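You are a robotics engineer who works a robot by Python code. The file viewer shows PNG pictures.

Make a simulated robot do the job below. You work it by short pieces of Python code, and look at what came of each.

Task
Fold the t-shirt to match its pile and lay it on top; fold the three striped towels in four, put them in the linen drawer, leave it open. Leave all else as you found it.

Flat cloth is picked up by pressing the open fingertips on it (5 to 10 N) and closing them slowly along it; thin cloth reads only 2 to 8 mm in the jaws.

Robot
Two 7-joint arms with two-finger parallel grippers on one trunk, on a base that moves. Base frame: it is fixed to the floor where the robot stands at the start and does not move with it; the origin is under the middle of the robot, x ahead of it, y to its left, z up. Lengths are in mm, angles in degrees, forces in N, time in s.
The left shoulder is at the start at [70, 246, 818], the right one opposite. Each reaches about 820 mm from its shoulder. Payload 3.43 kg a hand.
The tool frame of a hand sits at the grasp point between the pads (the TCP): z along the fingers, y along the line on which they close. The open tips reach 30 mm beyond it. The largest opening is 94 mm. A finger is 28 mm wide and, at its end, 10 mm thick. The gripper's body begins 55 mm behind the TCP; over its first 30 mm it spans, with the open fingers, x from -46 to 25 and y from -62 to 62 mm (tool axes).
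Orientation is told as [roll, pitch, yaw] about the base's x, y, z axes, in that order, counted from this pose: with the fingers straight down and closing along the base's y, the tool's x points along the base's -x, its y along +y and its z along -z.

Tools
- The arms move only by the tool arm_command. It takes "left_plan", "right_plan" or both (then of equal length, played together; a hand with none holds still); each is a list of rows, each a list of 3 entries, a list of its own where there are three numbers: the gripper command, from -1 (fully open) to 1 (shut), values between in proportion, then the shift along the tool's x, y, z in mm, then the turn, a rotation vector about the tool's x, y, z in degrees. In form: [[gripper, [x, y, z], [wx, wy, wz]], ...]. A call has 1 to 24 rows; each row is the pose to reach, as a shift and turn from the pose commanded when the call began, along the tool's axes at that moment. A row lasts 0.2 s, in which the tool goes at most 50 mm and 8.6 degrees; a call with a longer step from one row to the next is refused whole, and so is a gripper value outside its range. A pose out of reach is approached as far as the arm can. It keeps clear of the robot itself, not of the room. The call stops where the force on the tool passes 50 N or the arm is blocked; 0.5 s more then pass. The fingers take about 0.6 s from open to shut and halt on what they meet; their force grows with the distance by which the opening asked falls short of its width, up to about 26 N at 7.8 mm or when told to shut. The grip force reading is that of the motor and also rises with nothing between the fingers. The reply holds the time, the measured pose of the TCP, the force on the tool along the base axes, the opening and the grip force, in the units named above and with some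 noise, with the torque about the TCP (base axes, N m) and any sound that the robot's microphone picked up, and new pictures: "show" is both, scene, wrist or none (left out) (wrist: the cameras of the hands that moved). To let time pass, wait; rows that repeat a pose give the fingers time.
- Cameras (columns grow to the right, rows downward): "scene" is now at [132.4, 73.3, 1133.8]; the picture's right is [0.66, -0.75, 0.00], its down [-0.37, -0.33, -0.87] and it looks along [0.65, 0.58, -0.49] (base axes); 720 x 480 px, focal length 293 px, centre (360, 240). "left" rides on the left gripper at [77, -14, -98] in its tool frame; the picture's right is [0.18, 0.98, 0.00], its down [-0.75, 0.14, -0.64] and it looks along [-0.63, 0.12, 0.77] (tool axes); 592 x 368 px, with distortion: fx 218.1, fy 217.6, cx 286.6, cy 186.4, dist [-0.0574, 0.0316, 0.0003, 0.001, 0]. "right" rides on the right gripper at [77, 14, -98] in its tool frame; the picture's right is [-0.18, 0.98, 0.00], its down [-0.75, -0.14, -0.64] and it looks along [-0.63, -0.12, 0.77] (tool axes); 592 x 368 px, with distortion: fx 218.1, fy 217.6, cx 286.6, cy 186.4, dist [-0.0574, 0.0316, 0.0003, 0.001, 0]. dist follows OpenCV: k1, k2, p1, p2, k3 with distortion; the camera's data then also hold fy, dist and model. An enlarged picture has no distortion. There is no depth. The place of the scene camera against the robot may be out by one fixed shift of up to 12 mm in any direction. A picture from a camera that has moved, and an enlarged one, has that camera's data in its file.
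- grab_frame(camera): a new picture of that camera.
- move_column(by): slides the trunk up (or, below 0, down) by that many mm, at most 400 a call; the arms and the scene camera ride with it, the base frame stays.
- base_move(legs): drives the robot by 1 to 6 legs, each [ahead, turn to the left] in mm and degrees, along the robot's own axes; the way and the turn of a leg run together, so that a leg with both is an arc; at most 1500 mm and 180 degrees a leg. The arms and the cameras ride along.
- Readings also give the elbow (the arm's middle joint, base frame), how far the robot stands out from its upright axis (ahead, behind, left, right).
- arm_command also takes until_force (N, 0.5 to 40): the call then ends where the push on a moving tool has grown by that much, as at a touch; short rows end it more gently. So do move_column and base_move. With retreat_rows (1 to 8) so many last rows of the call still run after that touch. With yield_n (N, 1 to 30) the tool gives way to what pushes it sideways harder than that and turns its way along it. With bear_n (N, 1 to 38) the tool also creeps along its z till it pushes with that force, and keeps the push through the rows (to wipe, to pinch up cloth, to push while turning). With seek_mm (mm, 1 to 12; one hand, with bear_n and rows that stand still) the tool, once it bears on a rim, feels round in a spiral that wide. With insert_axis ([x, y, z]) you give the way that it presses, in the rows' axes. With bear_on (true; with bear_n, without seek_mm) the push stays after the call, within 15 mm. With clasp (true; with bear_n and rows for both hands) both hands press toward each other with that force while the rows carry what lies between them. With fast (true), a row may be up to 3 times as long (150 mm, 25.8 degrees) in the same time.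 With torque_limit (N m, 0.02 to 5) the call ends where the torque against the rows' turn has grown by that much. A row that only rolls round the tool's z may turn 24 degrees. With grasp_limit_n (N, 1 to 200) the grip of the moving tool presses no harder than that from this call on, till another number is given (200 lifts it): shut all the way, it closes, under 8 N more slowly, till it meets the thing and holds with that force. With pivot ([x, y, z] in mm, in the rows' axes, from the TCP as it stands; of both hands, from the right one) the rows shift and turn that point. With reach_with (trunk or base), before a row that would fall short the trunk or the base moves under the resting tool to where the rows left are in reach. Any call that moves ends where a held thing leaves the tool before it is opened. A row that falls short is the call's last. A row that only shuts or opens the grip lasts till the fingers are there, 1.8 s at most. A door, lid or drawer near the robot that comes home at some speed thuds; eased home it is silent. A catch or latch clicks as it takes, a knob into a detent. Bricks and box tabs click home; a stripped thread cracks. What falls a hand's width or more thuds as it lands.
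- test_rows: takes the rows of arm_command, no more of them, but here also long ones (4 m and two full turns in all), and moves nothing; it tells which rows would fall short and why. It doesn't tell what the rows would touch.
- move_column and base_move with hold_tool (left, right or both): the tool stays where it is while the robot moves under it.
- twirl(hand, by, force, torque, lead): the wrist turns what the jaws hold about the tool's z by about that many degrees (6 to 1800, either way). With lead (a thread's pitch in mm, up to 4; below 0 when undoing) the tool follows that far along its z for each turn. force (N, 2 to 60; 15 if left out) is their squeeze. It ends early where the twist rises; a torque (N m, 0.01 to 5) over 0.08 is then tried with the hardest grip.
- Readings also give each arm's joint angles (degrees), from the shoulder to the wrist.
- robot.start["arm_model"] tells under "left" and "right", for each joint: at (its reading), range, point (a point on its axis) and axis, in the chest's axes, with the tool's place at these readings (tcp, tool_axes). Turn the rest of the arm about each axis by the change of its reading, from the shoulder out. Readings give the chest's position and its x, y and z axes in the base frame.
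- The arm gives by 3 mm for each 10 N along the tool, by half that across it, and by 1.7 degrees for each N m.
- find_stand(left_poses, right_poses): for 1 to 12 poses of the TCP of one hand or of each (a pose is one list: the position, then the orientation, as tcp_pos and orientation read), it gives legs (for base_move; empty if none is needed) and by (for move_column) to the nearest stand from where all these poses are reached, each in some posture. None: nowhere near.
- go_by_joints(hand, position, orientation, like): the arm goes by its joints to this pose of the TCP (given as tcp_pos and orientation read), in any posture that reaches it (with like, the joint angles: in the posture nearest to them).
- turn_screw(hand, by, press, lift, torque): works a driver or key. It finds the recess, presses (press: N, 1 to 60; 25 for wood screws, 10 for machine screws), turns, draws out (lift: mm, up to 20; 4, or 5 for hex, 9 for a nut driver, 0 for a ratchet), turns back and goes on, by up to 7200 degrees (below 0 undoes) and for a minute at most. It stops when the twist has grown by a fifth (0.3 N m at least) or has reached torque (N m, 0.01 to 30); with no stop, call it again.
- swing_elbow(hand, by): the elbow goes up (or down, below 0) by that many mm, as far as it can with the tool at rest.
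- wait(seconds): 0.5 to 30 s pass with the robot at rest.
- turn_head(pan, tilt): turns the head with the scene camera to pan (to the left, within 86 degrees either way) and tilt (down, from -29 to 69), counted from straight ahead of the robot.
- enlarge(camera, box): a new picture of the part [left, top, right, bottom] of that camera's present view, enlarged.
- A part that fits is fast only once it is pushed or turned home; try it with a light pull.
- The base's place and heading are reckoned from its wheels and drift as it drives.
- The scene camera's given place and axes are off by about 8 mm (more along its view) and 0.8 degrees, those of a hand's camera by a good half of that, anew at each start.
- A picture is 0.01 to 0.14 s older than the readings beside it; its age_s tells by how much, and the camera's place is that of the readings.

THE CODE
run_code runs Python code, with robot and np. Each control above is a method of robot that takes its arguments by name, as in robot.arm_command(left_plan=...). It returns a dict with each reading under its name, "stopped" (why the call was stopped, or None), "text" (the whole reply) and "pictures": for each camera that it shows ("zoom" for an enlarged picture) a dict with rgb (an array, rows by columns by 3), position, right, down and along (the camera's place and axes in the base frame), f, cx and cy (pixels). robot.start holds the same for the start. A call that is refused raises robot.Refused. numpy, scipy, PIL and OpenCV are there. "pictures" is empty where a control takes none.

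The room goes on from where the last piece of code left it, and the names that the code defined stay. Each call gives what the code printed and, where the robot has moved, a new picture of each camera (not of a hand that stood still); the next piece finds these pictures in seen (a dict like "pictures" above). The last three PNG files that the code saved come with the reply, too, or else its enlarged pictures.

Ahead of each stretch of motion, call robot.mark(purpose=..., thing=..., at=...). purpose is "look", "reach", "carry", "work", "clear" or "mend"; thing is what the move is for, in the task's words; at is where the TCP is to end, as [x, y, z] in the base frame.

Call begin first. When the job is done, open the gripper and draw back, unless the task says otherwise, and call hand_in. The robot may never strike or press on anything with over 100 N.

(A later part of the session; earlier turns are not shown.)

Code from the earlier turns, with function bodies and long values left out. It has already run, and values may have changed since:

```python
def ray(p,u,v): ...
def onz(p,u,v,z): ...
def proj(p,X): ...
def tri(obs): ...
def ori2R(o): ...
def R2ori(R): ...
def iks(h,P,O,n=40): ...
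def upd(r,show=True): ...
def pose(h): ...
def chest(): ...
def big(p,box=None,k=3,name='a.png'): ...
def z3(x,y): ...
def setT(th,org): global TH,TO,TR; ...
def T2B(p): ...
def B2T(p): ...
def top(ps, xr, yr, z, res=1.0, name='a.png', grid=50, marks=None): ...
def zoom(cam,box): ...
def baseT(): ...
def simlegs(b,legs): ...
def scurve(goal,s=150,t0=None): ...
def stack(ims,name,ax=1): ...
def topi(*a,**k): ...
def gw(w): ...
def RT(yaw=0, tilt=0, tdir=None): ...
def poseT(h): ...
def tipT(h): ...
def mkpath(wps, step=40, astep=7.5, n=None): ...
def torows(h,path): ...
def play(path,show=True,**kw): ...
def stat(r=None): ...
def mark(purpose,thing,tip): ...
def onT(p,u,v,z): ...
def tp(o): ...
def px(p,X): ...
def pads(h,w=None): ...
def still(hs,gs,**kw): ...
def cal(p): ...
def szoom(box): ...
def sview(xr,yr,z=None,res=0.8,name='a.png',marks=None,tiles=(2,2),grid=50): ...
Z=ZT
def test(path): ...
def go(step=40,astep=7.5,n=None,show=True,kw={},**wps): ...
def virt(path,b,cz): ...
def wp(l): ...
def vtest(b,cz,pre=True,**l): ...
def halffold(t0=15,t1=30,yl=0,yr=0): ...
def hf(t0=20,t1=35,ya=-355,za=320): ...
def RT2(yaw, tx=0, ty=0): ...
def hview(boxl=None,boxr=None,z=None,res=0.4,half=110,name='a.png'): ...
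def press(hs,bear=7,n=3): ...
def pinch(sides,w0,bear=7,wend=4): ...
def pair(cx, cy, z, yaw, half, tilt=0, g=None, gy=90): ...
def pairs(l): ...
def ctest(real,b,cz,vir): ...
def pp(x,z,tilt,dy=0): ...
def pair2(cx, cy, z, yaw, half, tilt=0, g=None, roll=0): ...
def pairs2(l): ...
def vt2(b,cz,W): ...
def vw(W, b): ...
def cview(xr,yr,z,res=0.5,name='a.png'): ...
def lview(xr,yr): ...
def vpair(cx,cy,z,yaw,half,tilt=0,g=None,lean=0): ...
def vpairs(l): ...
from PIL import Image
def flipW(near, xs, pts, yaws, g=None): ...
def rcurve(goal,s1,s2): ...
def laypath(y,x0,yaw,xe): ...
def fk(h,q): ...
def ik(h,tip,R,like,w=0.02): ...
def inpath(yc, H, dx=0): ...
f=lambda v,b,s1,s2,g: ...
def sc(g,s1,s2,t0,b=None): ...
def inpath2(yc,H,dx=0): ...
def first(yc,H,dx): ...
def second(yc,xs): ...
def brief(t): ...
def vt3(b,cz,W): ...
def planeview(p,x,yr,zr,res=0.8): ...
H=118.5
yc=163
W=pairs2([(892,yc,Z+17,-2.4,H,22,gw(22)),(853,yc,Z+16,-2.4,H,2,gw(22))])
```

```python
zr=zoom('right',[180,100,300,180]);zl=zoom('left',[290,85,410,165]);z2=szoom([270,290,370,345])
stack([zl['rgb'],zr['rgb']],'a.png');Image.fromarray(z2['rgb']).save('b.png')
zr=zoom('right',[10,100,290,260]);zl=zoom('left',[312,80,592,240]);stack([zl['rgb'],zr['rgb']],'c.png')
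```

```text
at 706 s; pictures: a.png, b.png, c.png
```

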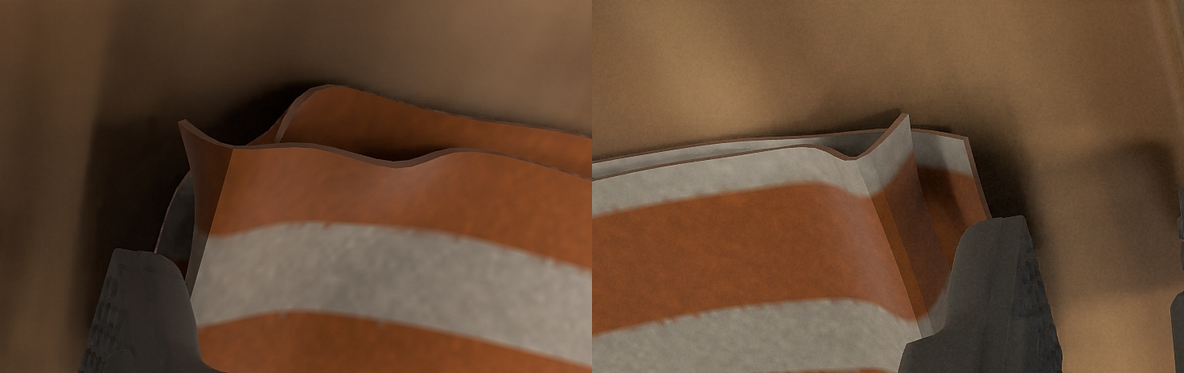

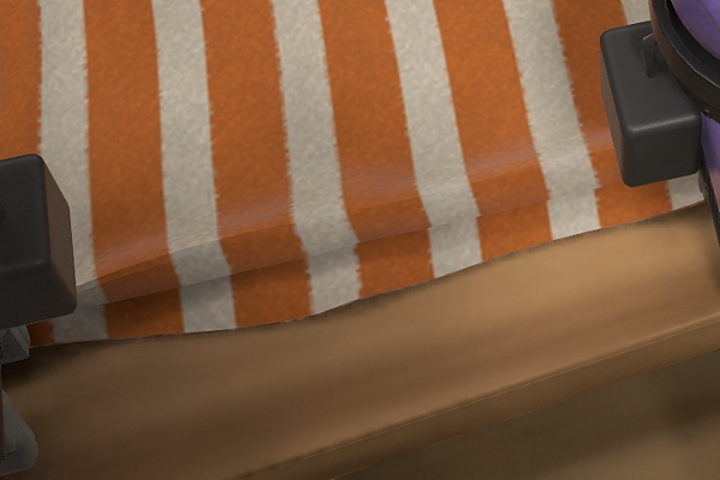

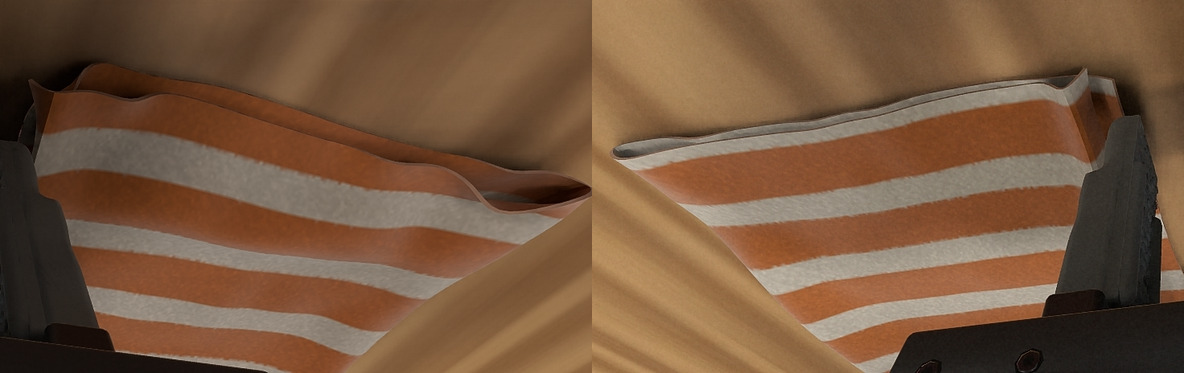

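```python
g=gw(45)
W=dict(left=[((862,280,Z+60),RT(-95,0),gw(26)),((960,190,Z+110),RT(-135,0),g),((1050,70,Z+75),RT(-175,2,90),g),((1056,32,Z+28),RT(-182,3.3,90),g)],
       right=[((848,44,Z+55),RT(82,0),gw(26)),((865,25,Z+85),RT(45,0),g),((900,32,Z+62),RT(6,2,90),g),((912,37,Z+28),RT(-2,3.3,90),g)])
pa=mkpath(W,step=36);print(len(pa['left']),test(pa))
def second2(xs,e,y0=54):
    A=flipW('right',xs,[(y0,Z+2,3.3),(y0+12,Z+35,3),(y0+50,Z+85,0),(y0+115,Z+112,-8)],(-2,-182))
    B=flipW('right',xs,[(y0+115,Z+112,-8),(y0+172,Z+88,-14),(y0+212,Z+48,-17),(e-27,Z+20,-17),(e-14,Z+24,-17),(e-1,Z+42,-17),(e,Z+80,-10)],(-2,-182))
    return A,B
A,B=second2((912,1056),312)
print(ctest(W,baseT(),1155,A)[:500])
for hd in (-7,-5,-3,-1):
    for cz in (1155,1125): print(hd,cz,vt3((456.8,183,hd),cz,B))
```

```text
14 True
every row is in reach
-7 1155 right hand would fall short: row 4, 5, 6, 7  the arm would meet the robot's body 31.0
-7 1125 right hand would fall short: row 4, 5, 6, 7  joint 2 at its end (1 is at the shoulder) 23.0
-5 1155 right hand would fall short: row 4, 5, 6  the arm would meet the robot's body 13.0
-5 1125 right hand would fall short: row 4, 5, 6  the arm would meet the robot's body 4.0
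-3 1155 right hand would fall short: row 5, 6  the arm would meet the robot's body 10.0
-3 1125 right hand would fall short: row 6  joint 2 at its end (1 is at the shoulder) 24.0
-1 1155 right hand would fall short: row 6  the arm would meet the robot's body 11.0
-1 1125 OK
at 706 s; pictures: scene
```

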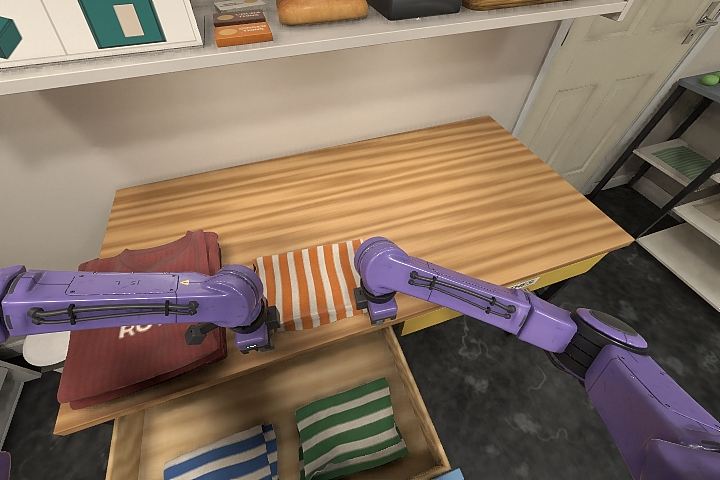

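```python
for hd in (1,2,3): print(hd,vt3((456.8,183,hd),1155,B))
mark('reach','orange striped towel',(984,35,Z+28))
r=play(pa)
hview(name='b.png',half=110,res=0.4)
zr=zoom('right',[200,60,400,200]);zl=zoom('left',[190,60,390,200]);stack([zl['rgb'],zr['rgb']],'c.png')
```

```text
1 OK
2 OK
3 OK
t=709.8 stop: None base [456.8 183.  -15.9] chest z 1155
  l tip [1055.8   32.4  807.9] ori [ -3.6   0.  178.1] F [-0.4 -0.5  0.5] w 45.6 gf 0.1 q [ 81  -6  77  34 -59 -95 -97] el [ 847.  270. 1105.]
  r tip [911.6  37.7 807.8] ori [ 3.3  0.2 -2.1] F [ 0.   0.6 -0.3] w 45.0 gf 0.1 q [  60   21  105   91  -80 -111   88] el [ 675. -213. 1022.]
   ["left joints allow a turn about the tool's z of: [70.0, -280.0]", "right joints allow a turn about the tool's z of: [90.0, -260.0]", 'stops so far: 1']
at 710 s; pictures: scene, right, left, b.png, c.png
```

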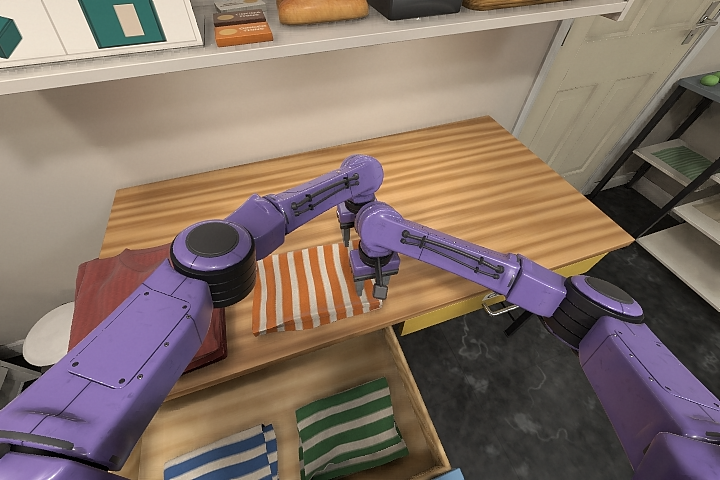

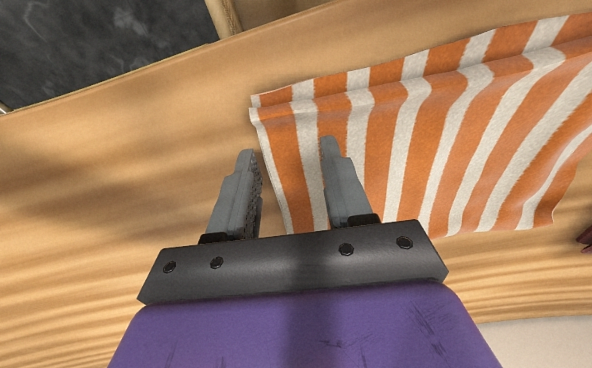

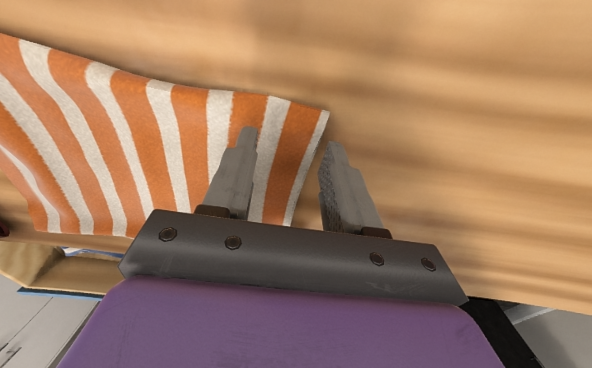

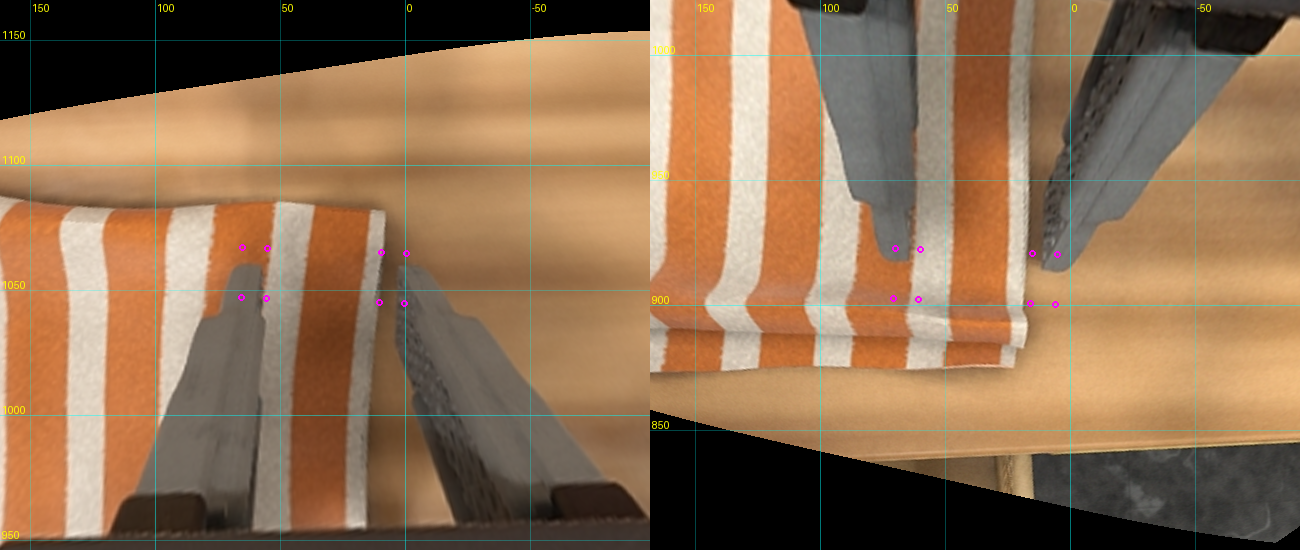

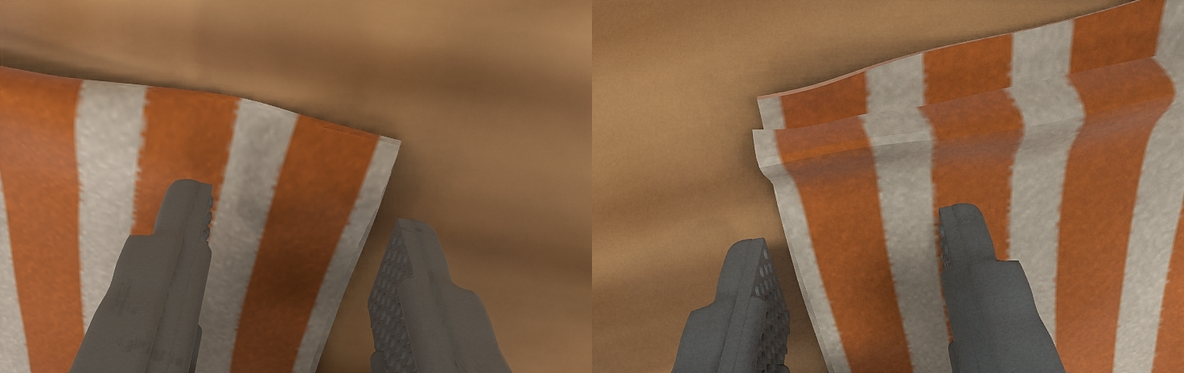

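```python
mark('reach','orange striped towel',(984,31,Z+1))
go(left=[((1055,28.5,Z+16),RT(-182.5,3.3,90),g),((1055,28,Z+4),RT(-182.5,3.3,90),g)],right=[((912,35,Z+16),RT(-2,3.3,90),g),((912,35,Z+4),RT(-2,3.3,90),g)],step=13,show=False)
press(['left','right']);stat()
zr=zoom('right',[200,80,380,200]);zl=zoom('left',[200,80,380,200]);stack([zl['rgb'],zr['rgb']],'c.png')
```

```text
t=711.9 stop: None base [456.9 183.  -15.9] chest z 1155
  l tip [1055.3   28.   781.4] ori [ -2.8   0.  177.7] F [-1.1 -0.4  6.5] w 45.6 gf 0.1 q [  78  -10   76   25  -60  -91 -103] el [ 832.  251. 1089.]
  r tip [912.4  34.8 781.7] ori [ 2.9 -0.1 -1.5] F [ 3.6 -0.3  8.1] w 45.0 gf 0.0 q [  58   21  103   88  -84 -107   84] el [ 672. -211. 1014.]
at 712 s; pictures: scene, right, left, c.png
```

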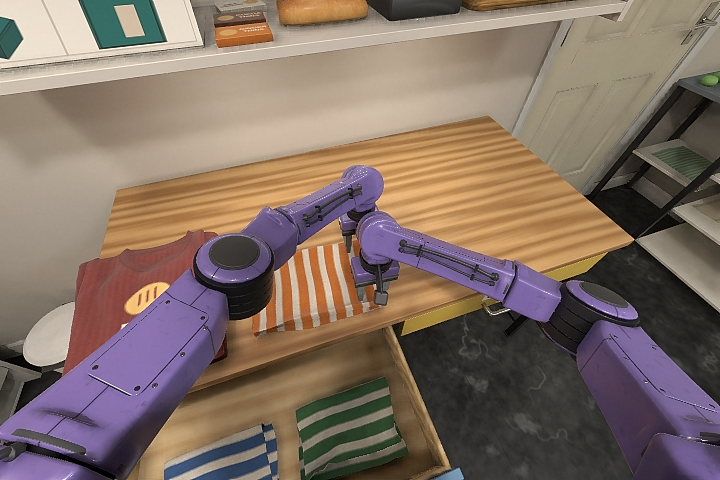

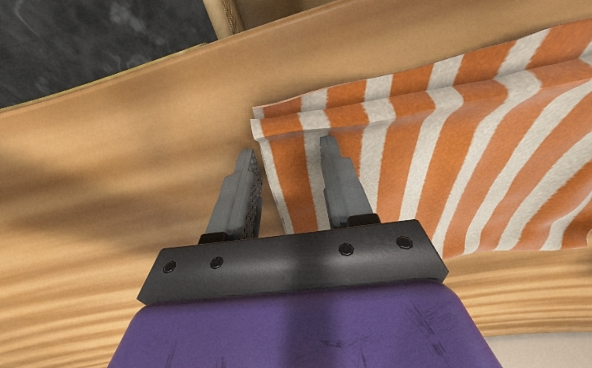

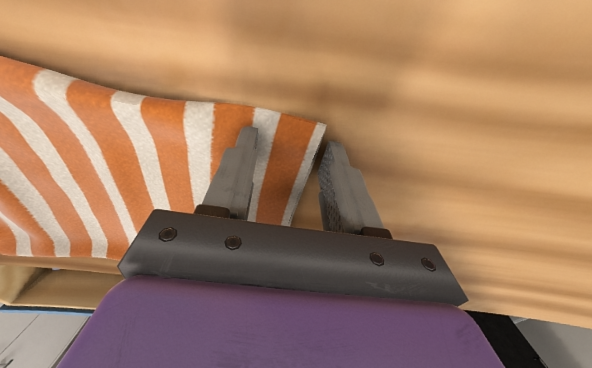

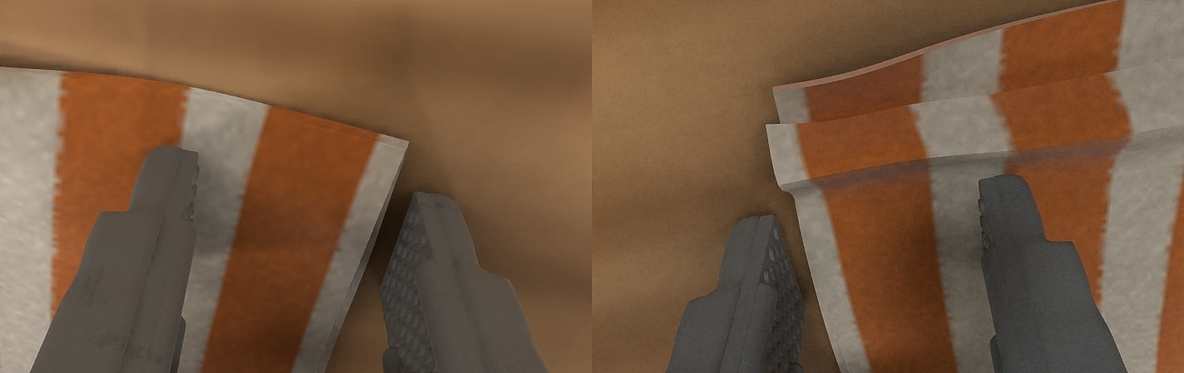

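```python
mark('work','orange striped towel',(984,52,Z+1))
pinch(dict(left=-1,right=1),45,wend=6)
zr=zoom('right',[220,80,370,180]);zl=zoom('left',[220,80,370,180]);stack([zl['rgb'],zr['rgb']],'c.png')
```

```text
t=713.4 stop: None base [456.8 183.  -15.9] chest z 1155
  l tip [1055.1   46.9  781.4] ori [ -3.1   0.  177.6] F [-0.5 -2.1  6.4] w 12.4 gf 24.4 q [ 80  -3  75  37 -60 -90 -99] el [ 852.  285. 1096.]
  r tip [912.8  53.5 781.6] ori [ 3.5 -0.2 -1.6] F [ 0.7 -0.9  6.5] w 7.8 gf 13.1 q [  59   18  102   87  -84 -106   85] el [ 679. -199. 1015.]
   ["left joints allow a turn about the tool's z of: [70.0, -280.0]", "right joints allow a turn about the tool's z of: [90.0, -250.0]", 'stops so far: 1']
at 713 s; pictures: scene, right, left, c.png
```

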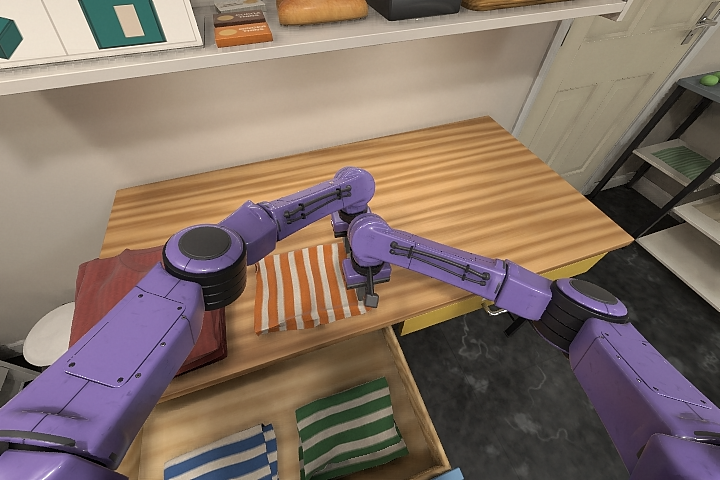

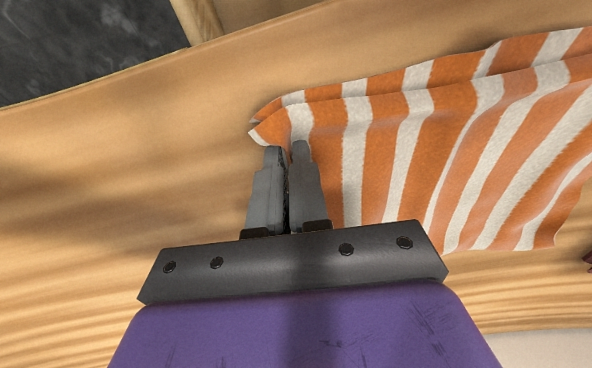

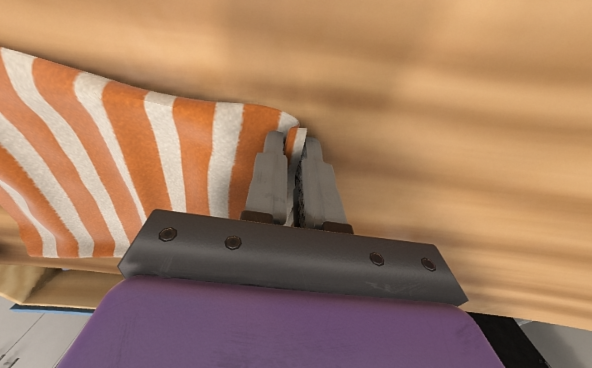

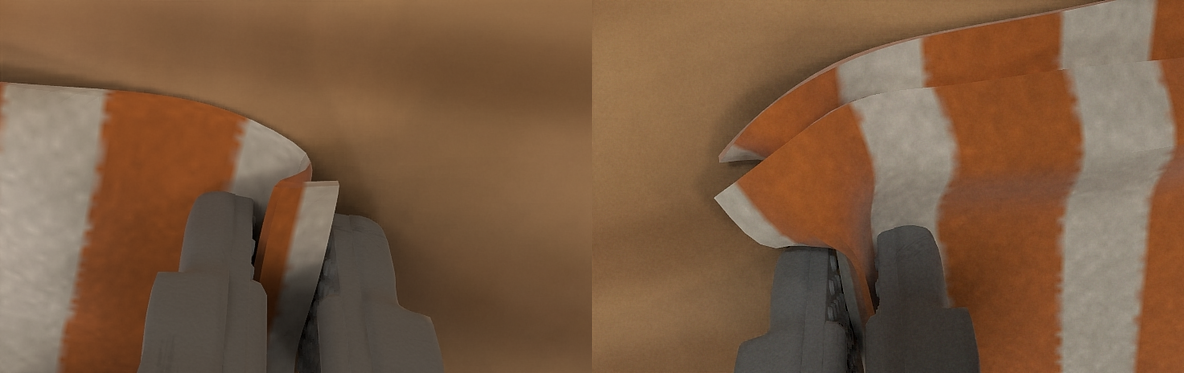

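```python
def flip2(pts):
    W={'left':[],'right':[]}
    for (y,z,t,dy,dx) in pts:
        W['right'].append(((913+dx,y+dy/2,z),RT(-2,t,90)));W['left'].append(((1055+dx,y-dy/2,z),RT(-182.5,t,90)))
    return W
mark('work','orange striped towel',(984,166,Z+112))
go(**flip2([(60,Z+35,3,6.5,0),(96,Z+82,0,6.5,2)]),step=20)
zr=zoom('right',[180,40,420,200]);zl=zoom('left',[180,40,420,200]);stack([zl['rgb'],zr['rgb']],'c.png')
```

```text
t=715.0 stop: None base [456.8 183.  -15.9] chest z 1155
  l tip [1058.7   94.   860. ] ori [  0.   -0.3 177.5] F [-0.7 -0.6  0.5] w 12.4 gf 24.0 q [ 90  15  76  63 -56 -93 -92] el [ 881.  371. 1148.]
  r tip [915.3 100.6 859.7] ori [-0.3  0.3 -2.2] F [-0.3  0.1 -0.1] w 7.4 gf 12.9 q [  70   10  100   87  -71 -118  100] el [ 716. -167. 1059.]
   ["left joints allow a turn about the tool's z of: [80.0, -310.0]", "right joints allow a turn about the tool's z of: [120.0, -280.0]", 'stops so far: 1']
at 715 s; pictures: scene, right, left, c.png
```

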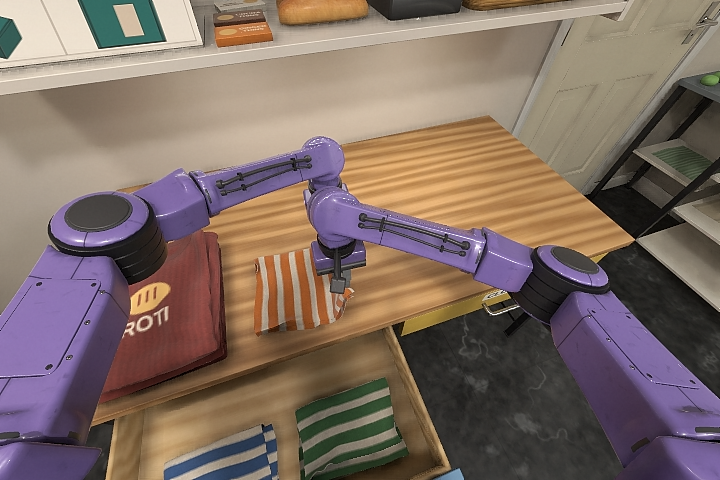

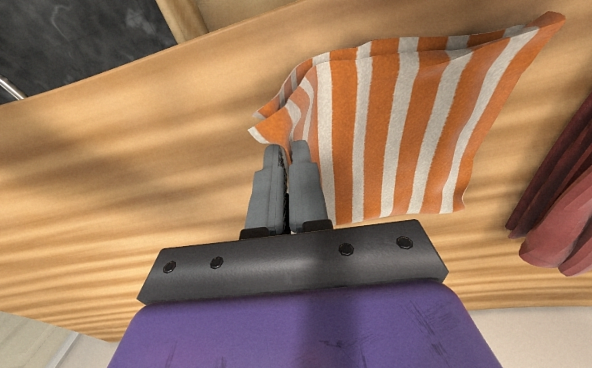

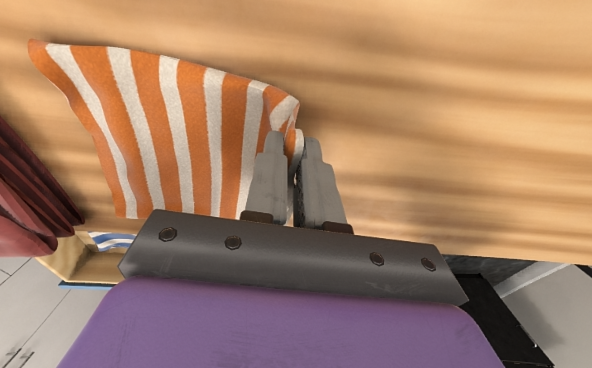

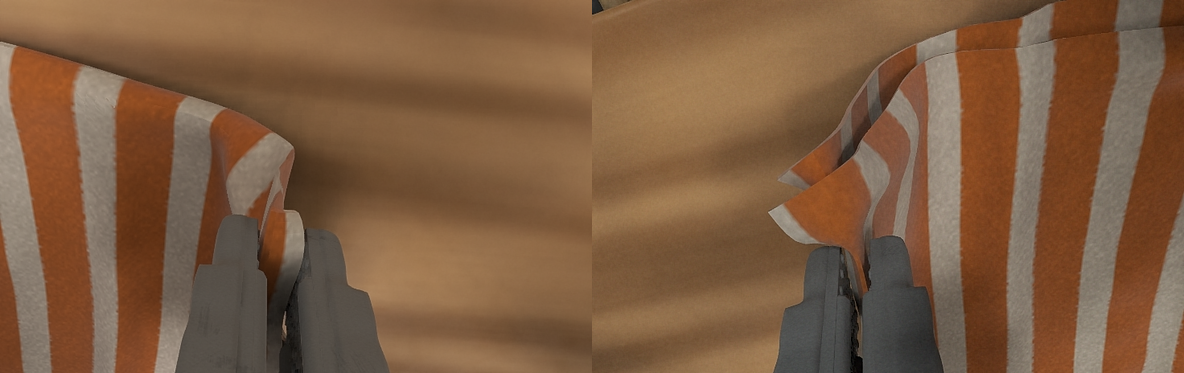

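```python
pl=robot.grab_frame(camera='left')['pictures']['left'];pr=robot.grab_frame(camera='right')['pictures']['right']
zs=szoom([230,220,380,350])
stack([topi([p],(840,1120),(130,360),Z+3,0.5) for p in (zs,pl,pr)],'a.png')
```

```text
at 715 s; pictures: a.png
```

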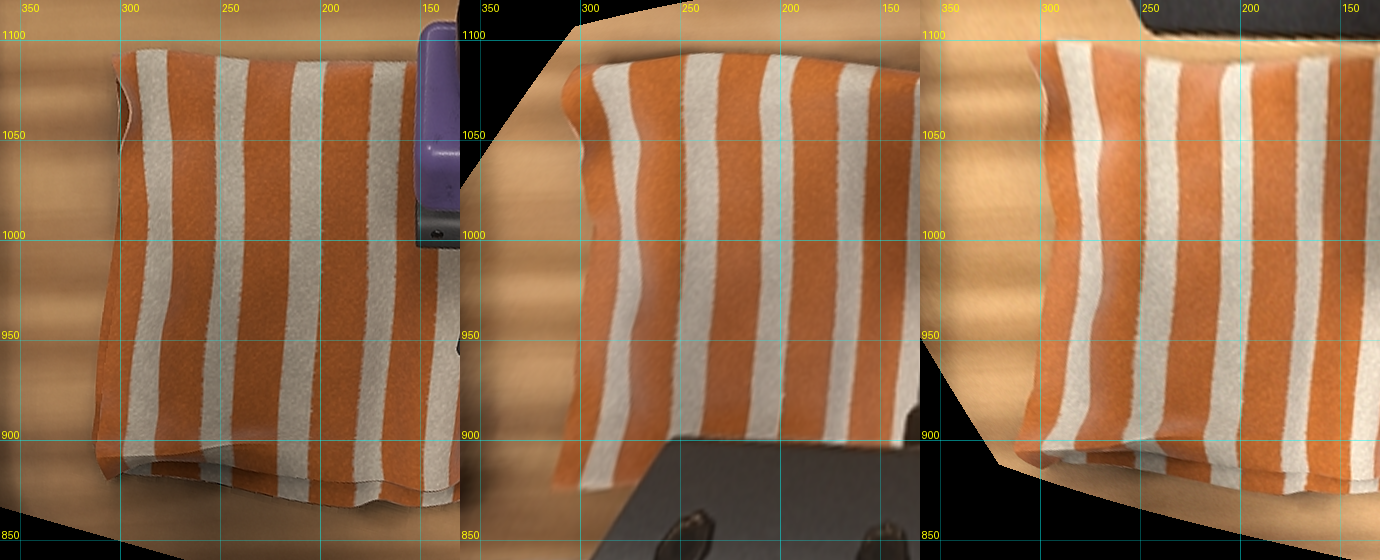

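```python
Wt=flip2([(128,Z+101,-4,7,3),(162,Z+106,-8,7.5,5)])
We=flip2([(218,Z+86,-14,8,7),(258,Z+47,-17,9,9),(277.5,Z+20,-17,9,9),(290,Z+24,-17,9,9),(303,Z+42,-17,9,9),(304,Z+80,-10,9,9)])
for hd in (-1,0,1,2): print(hd,brief(ctest(Wt,(456.8,183,hd),1155,{h:[Wt[h][-1]]+We[h] for h in We})))
```

```text
-1 right hand would fall short: row 8  the arm would meet the robot's body 11.0
0 OK
1 OK
2 OK
at 715 s; pictures: scene
```

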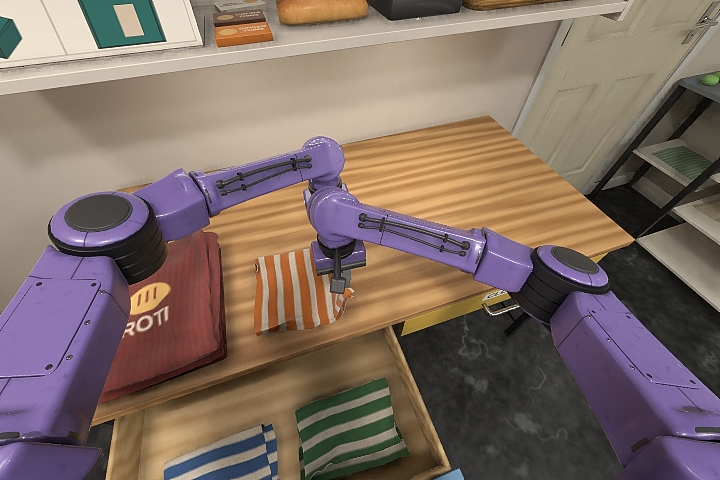

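```python
go(**Wt,step=20,show=False)
r=robot.base_move(legs=[[0,16.4]],hold_tool='both');upd(r,False);stat(r)
zr=zoom('right',[180,40,420,200]);zl=zoom('left',[180,40,420,200]);stack([zl['rgb'],zr['rgb']],'c.png')
```

```text
t=719.8 stop: None base [457.4 185.1   0.4] chest z 1156
  l tip [1059.8  157.8  886.9] ori [  7.9   0.6 177.5] F [-0.7 -0.   0.4] w 12.4 gf 24.0 q [  89    2   82   52  -53  -91 -108] el [ 816.  417. 1146.]
  r tip [917.8 165.3 887.5] ori [-7.7 -0.3 -1.8] F [-0.1  0.9  0. ] w 7.4 gf 12.0 q [  78   18   95   95  -60 -124  121] el [ 809. -123. 1100.]
   ['stops so far: 1']
at 720 s; pictures: scene, right, left, c.png
```

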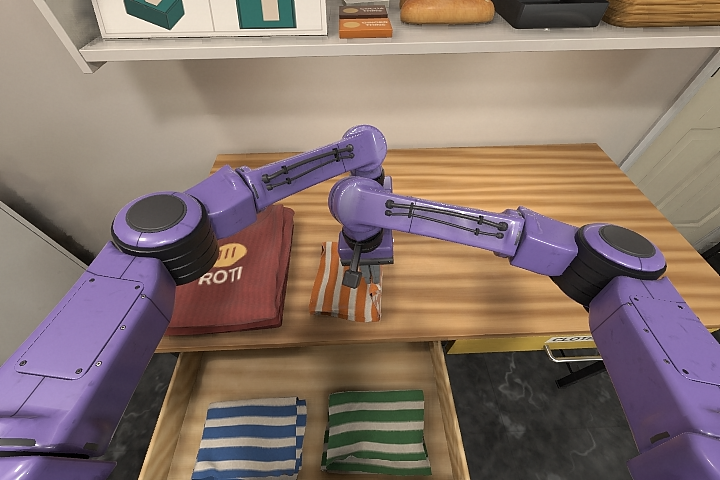

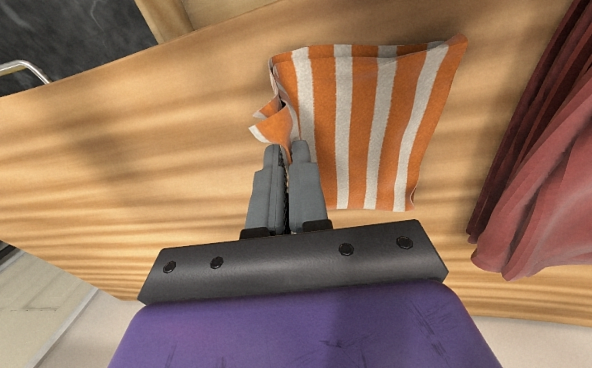

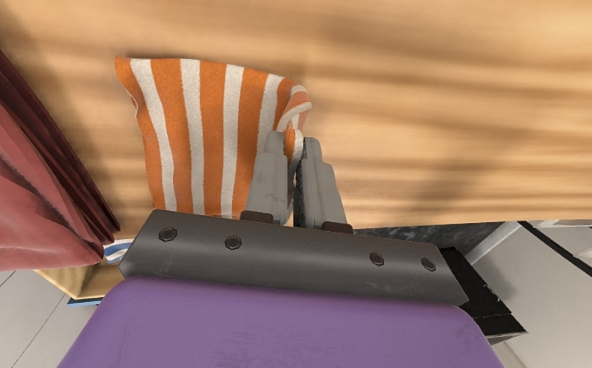

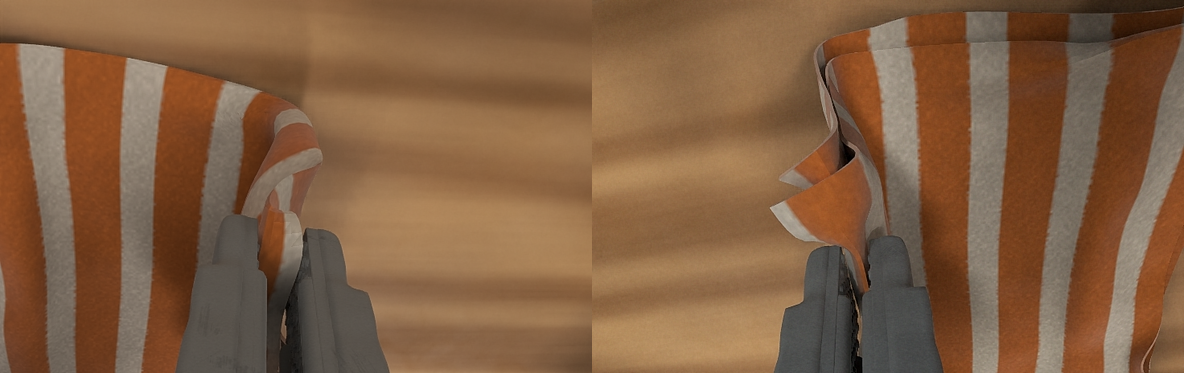

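```python
pl=robot.grab_frame(camera='left')['pictures']['left'];pr=robot.grab_frame(camera='right')['pictures']['right']
zs=szoom([270,220,420,350])
stack([topi([p],(840,1120),(130,360),Z+3,0.5) for p in (zs,pl,pr)],'a.png')
```

```text
at 720 s; pictures: a.png
```

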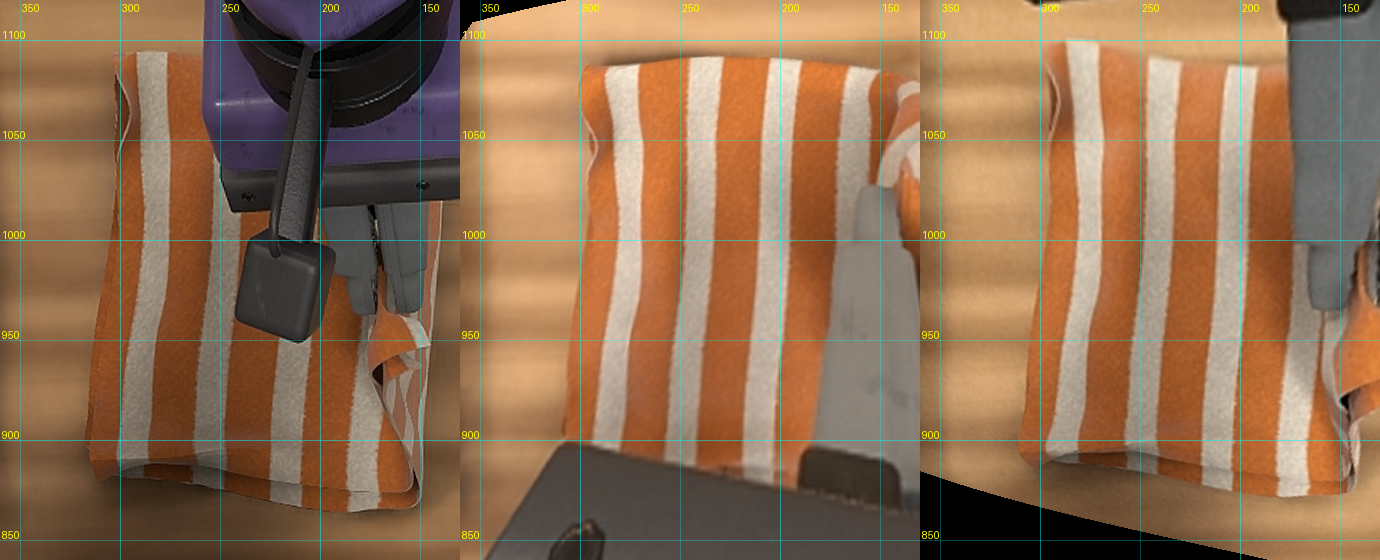

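```python
mark('work','orange striped towel',(993,276,Z+20))
go(**flip2([(217,Z+84,-14,8,7),(257,Z+46,-17,10,9),(276,Z+20,-17,10,9)]),step=18)
zr=zoom('right',[150,40,420,220]);zl=zoom('left',[180,40,450,220]);stack([zl['rgb'],zr['rgb']],'c.png')
hview(name='b.png',half=130,res=0.5)
```

```text
t=722.2 stop: None base [457.4 185.1   0.4] chest z 1156
  l tip [1064.   271.2  800.7] ori [ 17.    0.7 177.6] F [-0.6  0.2  0.5] w 12.4 gf 24.4 q [  78   23   84   62  -59  -77 -126] el [ 796.  520. 1096.]
  r tip [922.1 280.7 801.1] ori [-17.1  -0.5  -1.9] F [0.3 0.4 0. ] w 7.1 gf 11.7 q [  72  -15   87   54  -70 -121  114] el [ 787.   44. 1069.]
   ["left joints allow a turn about the tool's z of: [0.0, -340.0]", "right joints allow a turn about the tool's z of: [0.0, 0.0]", 'stops so far: 1']
at 722 s; pictures: scene, right, left, c.png, b.png
```

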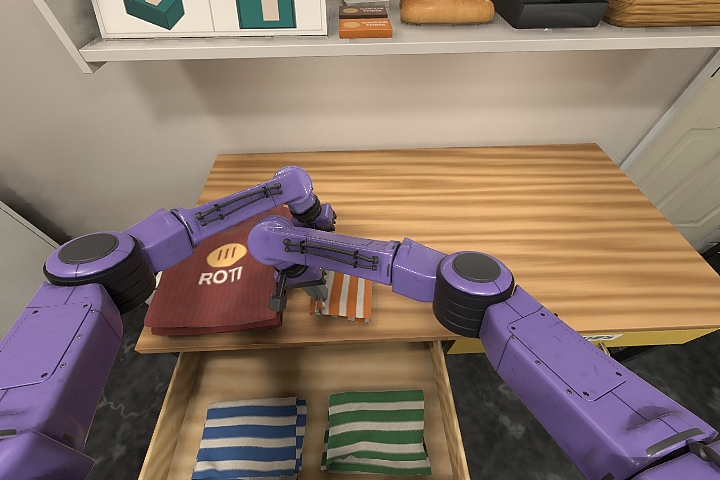

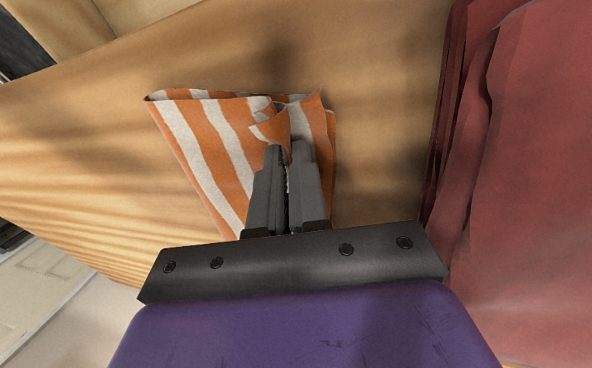

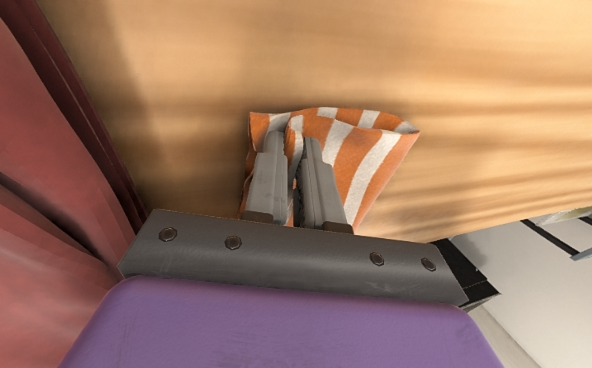

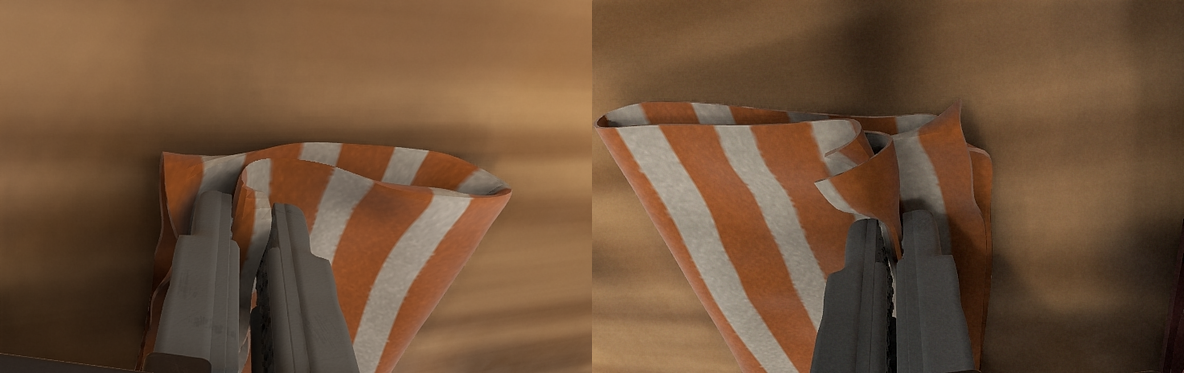

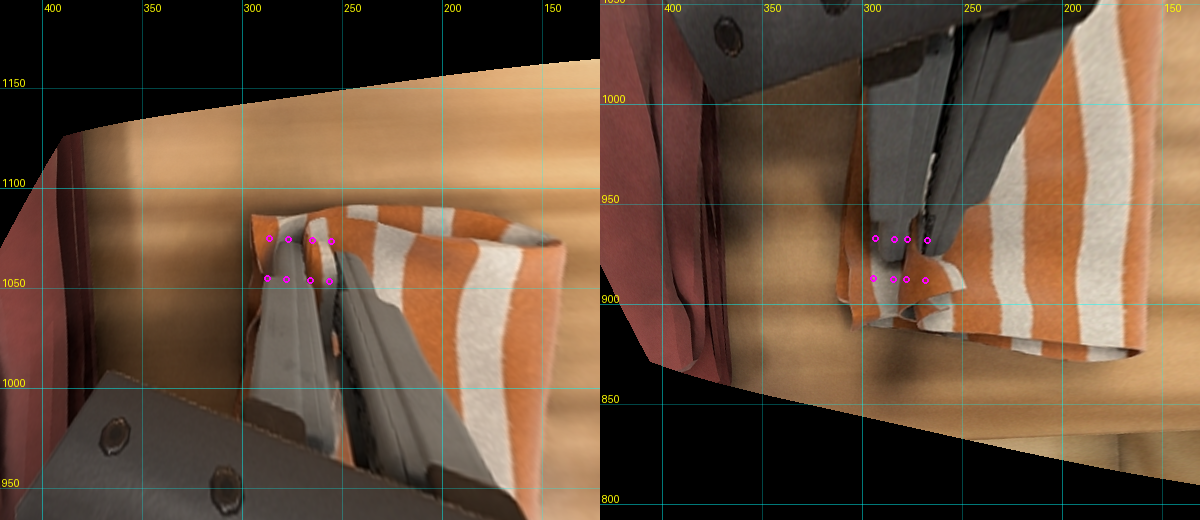

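```python
mark('clear','orange striped towel',(993,302,Z+42))
still(['left','right'],[gw(24)]*2)
go(**flip2([(289,Z+24,-17,10,9),(302,Z+42,-17,10,9)]),step=11)
zr=zoom('right',[110,40,380,220]);zl=zoom('left',[220,40,490,220]);stack([zl['rgb'],zr['rgb']],'c.png')
hview(name='b.png',half=130,res=0.5)
```

```text
t=724.6 stop: None base [457.4 185.1   0.4] chest z 1157
  l tip [1063.6  296.7  823.5] ori [ 17.    0.7 177.6] F [-1.   0.3  0.8] w 24.2 gf 0.0 q [  86   27   76   66  -51  -75 -128] el [ 795.  539. 1129.]
  r tip [921.5 307.  823.5] ori [-17.1  -0.5  -2. ] F [-0.   0.8 -0.3] w 24.2 gf 0.1 q [  74  -21   88   47  -67 -122  114] el [ 778.   72. 1084.]
   ["left joints allow a turn about the tool's z of: [0.0, -350.0]", "right joints allow a turn about the tool's z of: [60.0, -130.0]", 'stops so far: 1']
at 725 s; pictures: scene, right, left, c.png, b.png
```

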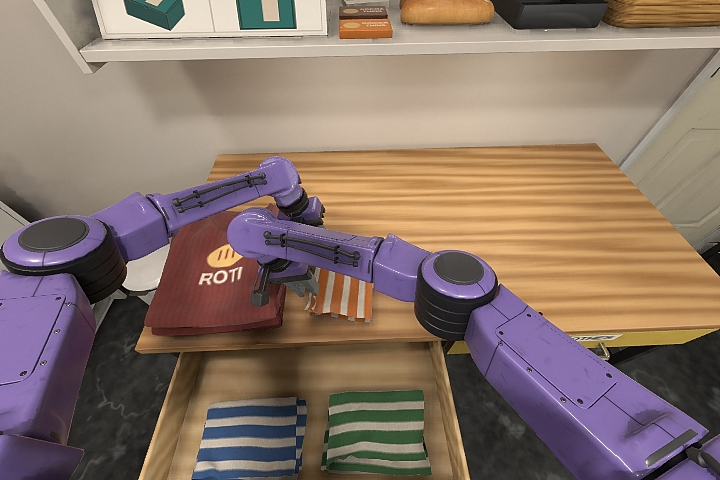

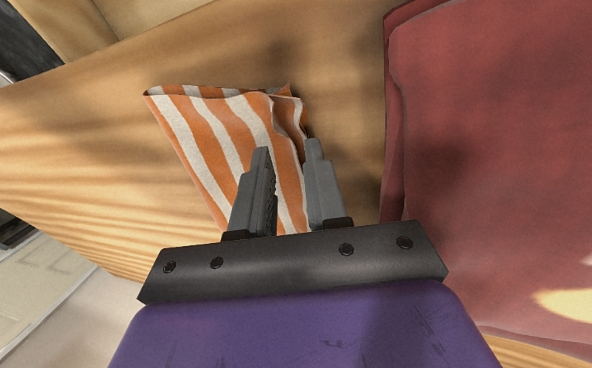

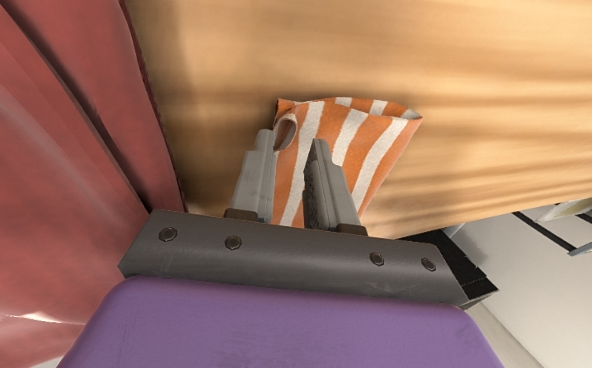

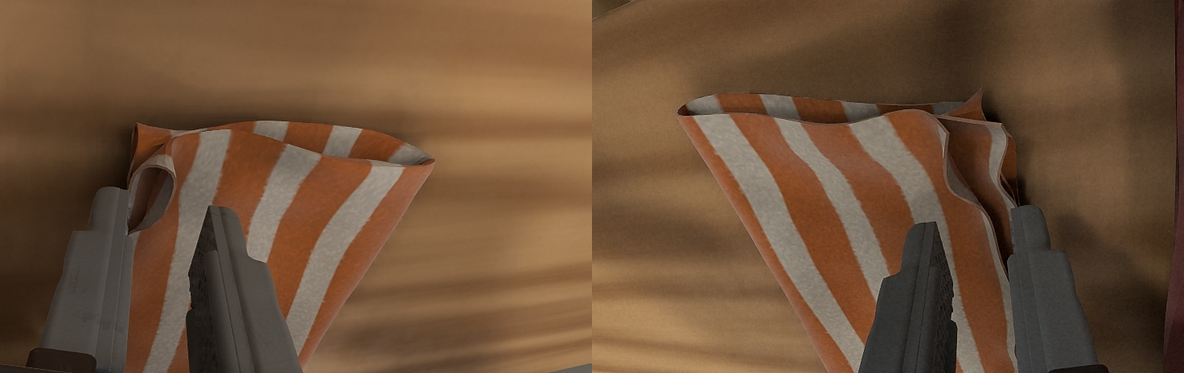

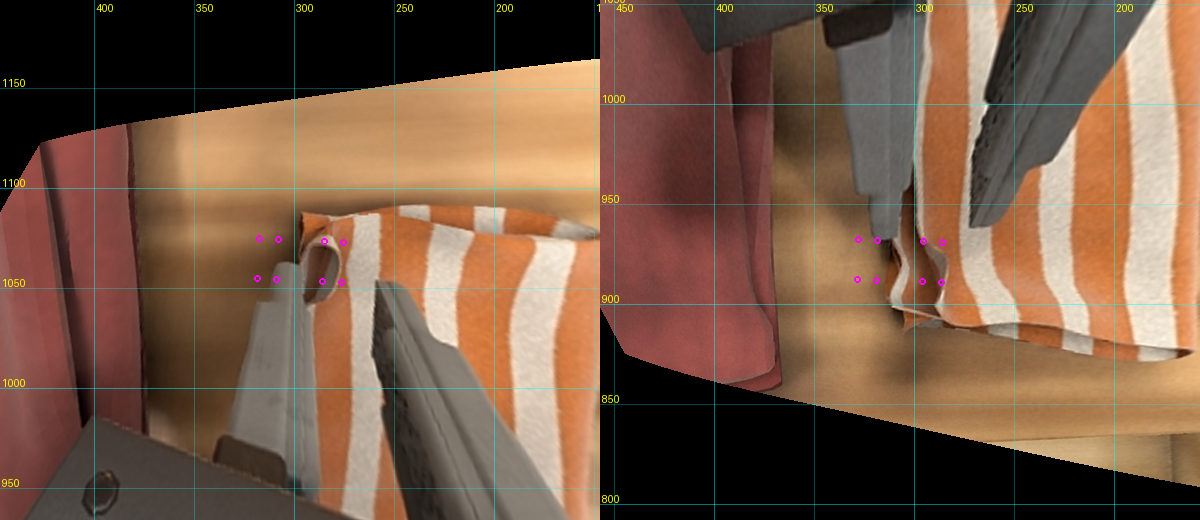

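```python
g=gw(46)
W=dict(right=[((921,303,Z+72),RT(-2,-12,90),gw(26)),((910,240,Z+85),RT(-3,-4,90),gw(40)),((903,183,Z+60),RT(-4,2,90),g),((903,177,Z+38),RT(-4,3,90),g)],
       left=[((1063,293,Z+72),RT(-182.5,-12,90),gw(26)),((1058,230,Z+85),RT(-183,-4,90),gw(40)),((1054,172,Z+60),RT(-184,2,90),g),((1054,166,Z+38),RT(-184,3,90),g)])
mark('reach','orange striped towel',(979,171,Z+38))
go(**W,step=26)
hview(name='b.png',half=110,res=0.4,z=Z+8)
zr=zoom('right',[200,40,470,220]);zl=zoom('left',[120,40,390,220]);stack([zl['rgb'],zr['rgb']],'c.png')
```

```text
t=726.8 stop: None base [457.4 185.1   0.4] chest z 1156
  l tip [1054.2  165.3  819.3] ori [ -3.   0. 176.] F [-0.9 -1.   0.5] w 46.5 gf 0.1 q [  87   -8   66   40  -50  -89 -111] el [ 808.  366. 1129.]
  r tip [903.1 176.8 817.9] ori [ 3.2 -0.1 -3.9] F [-0.2 -0.1 -0.3] w 45.3 gf 0.0 q [  65   24   98   99  -78 -106  112] el [ 784. -149. 1044.]
   ["left joints allow a turn about the tool's z of: [60.0, -300.0]", "right joints allow a turn about the tool's z of: [60.0, -280.0]", 'stops so far: 1']
at 727 s; pictures: scene, right, left, b.png, c.png
```

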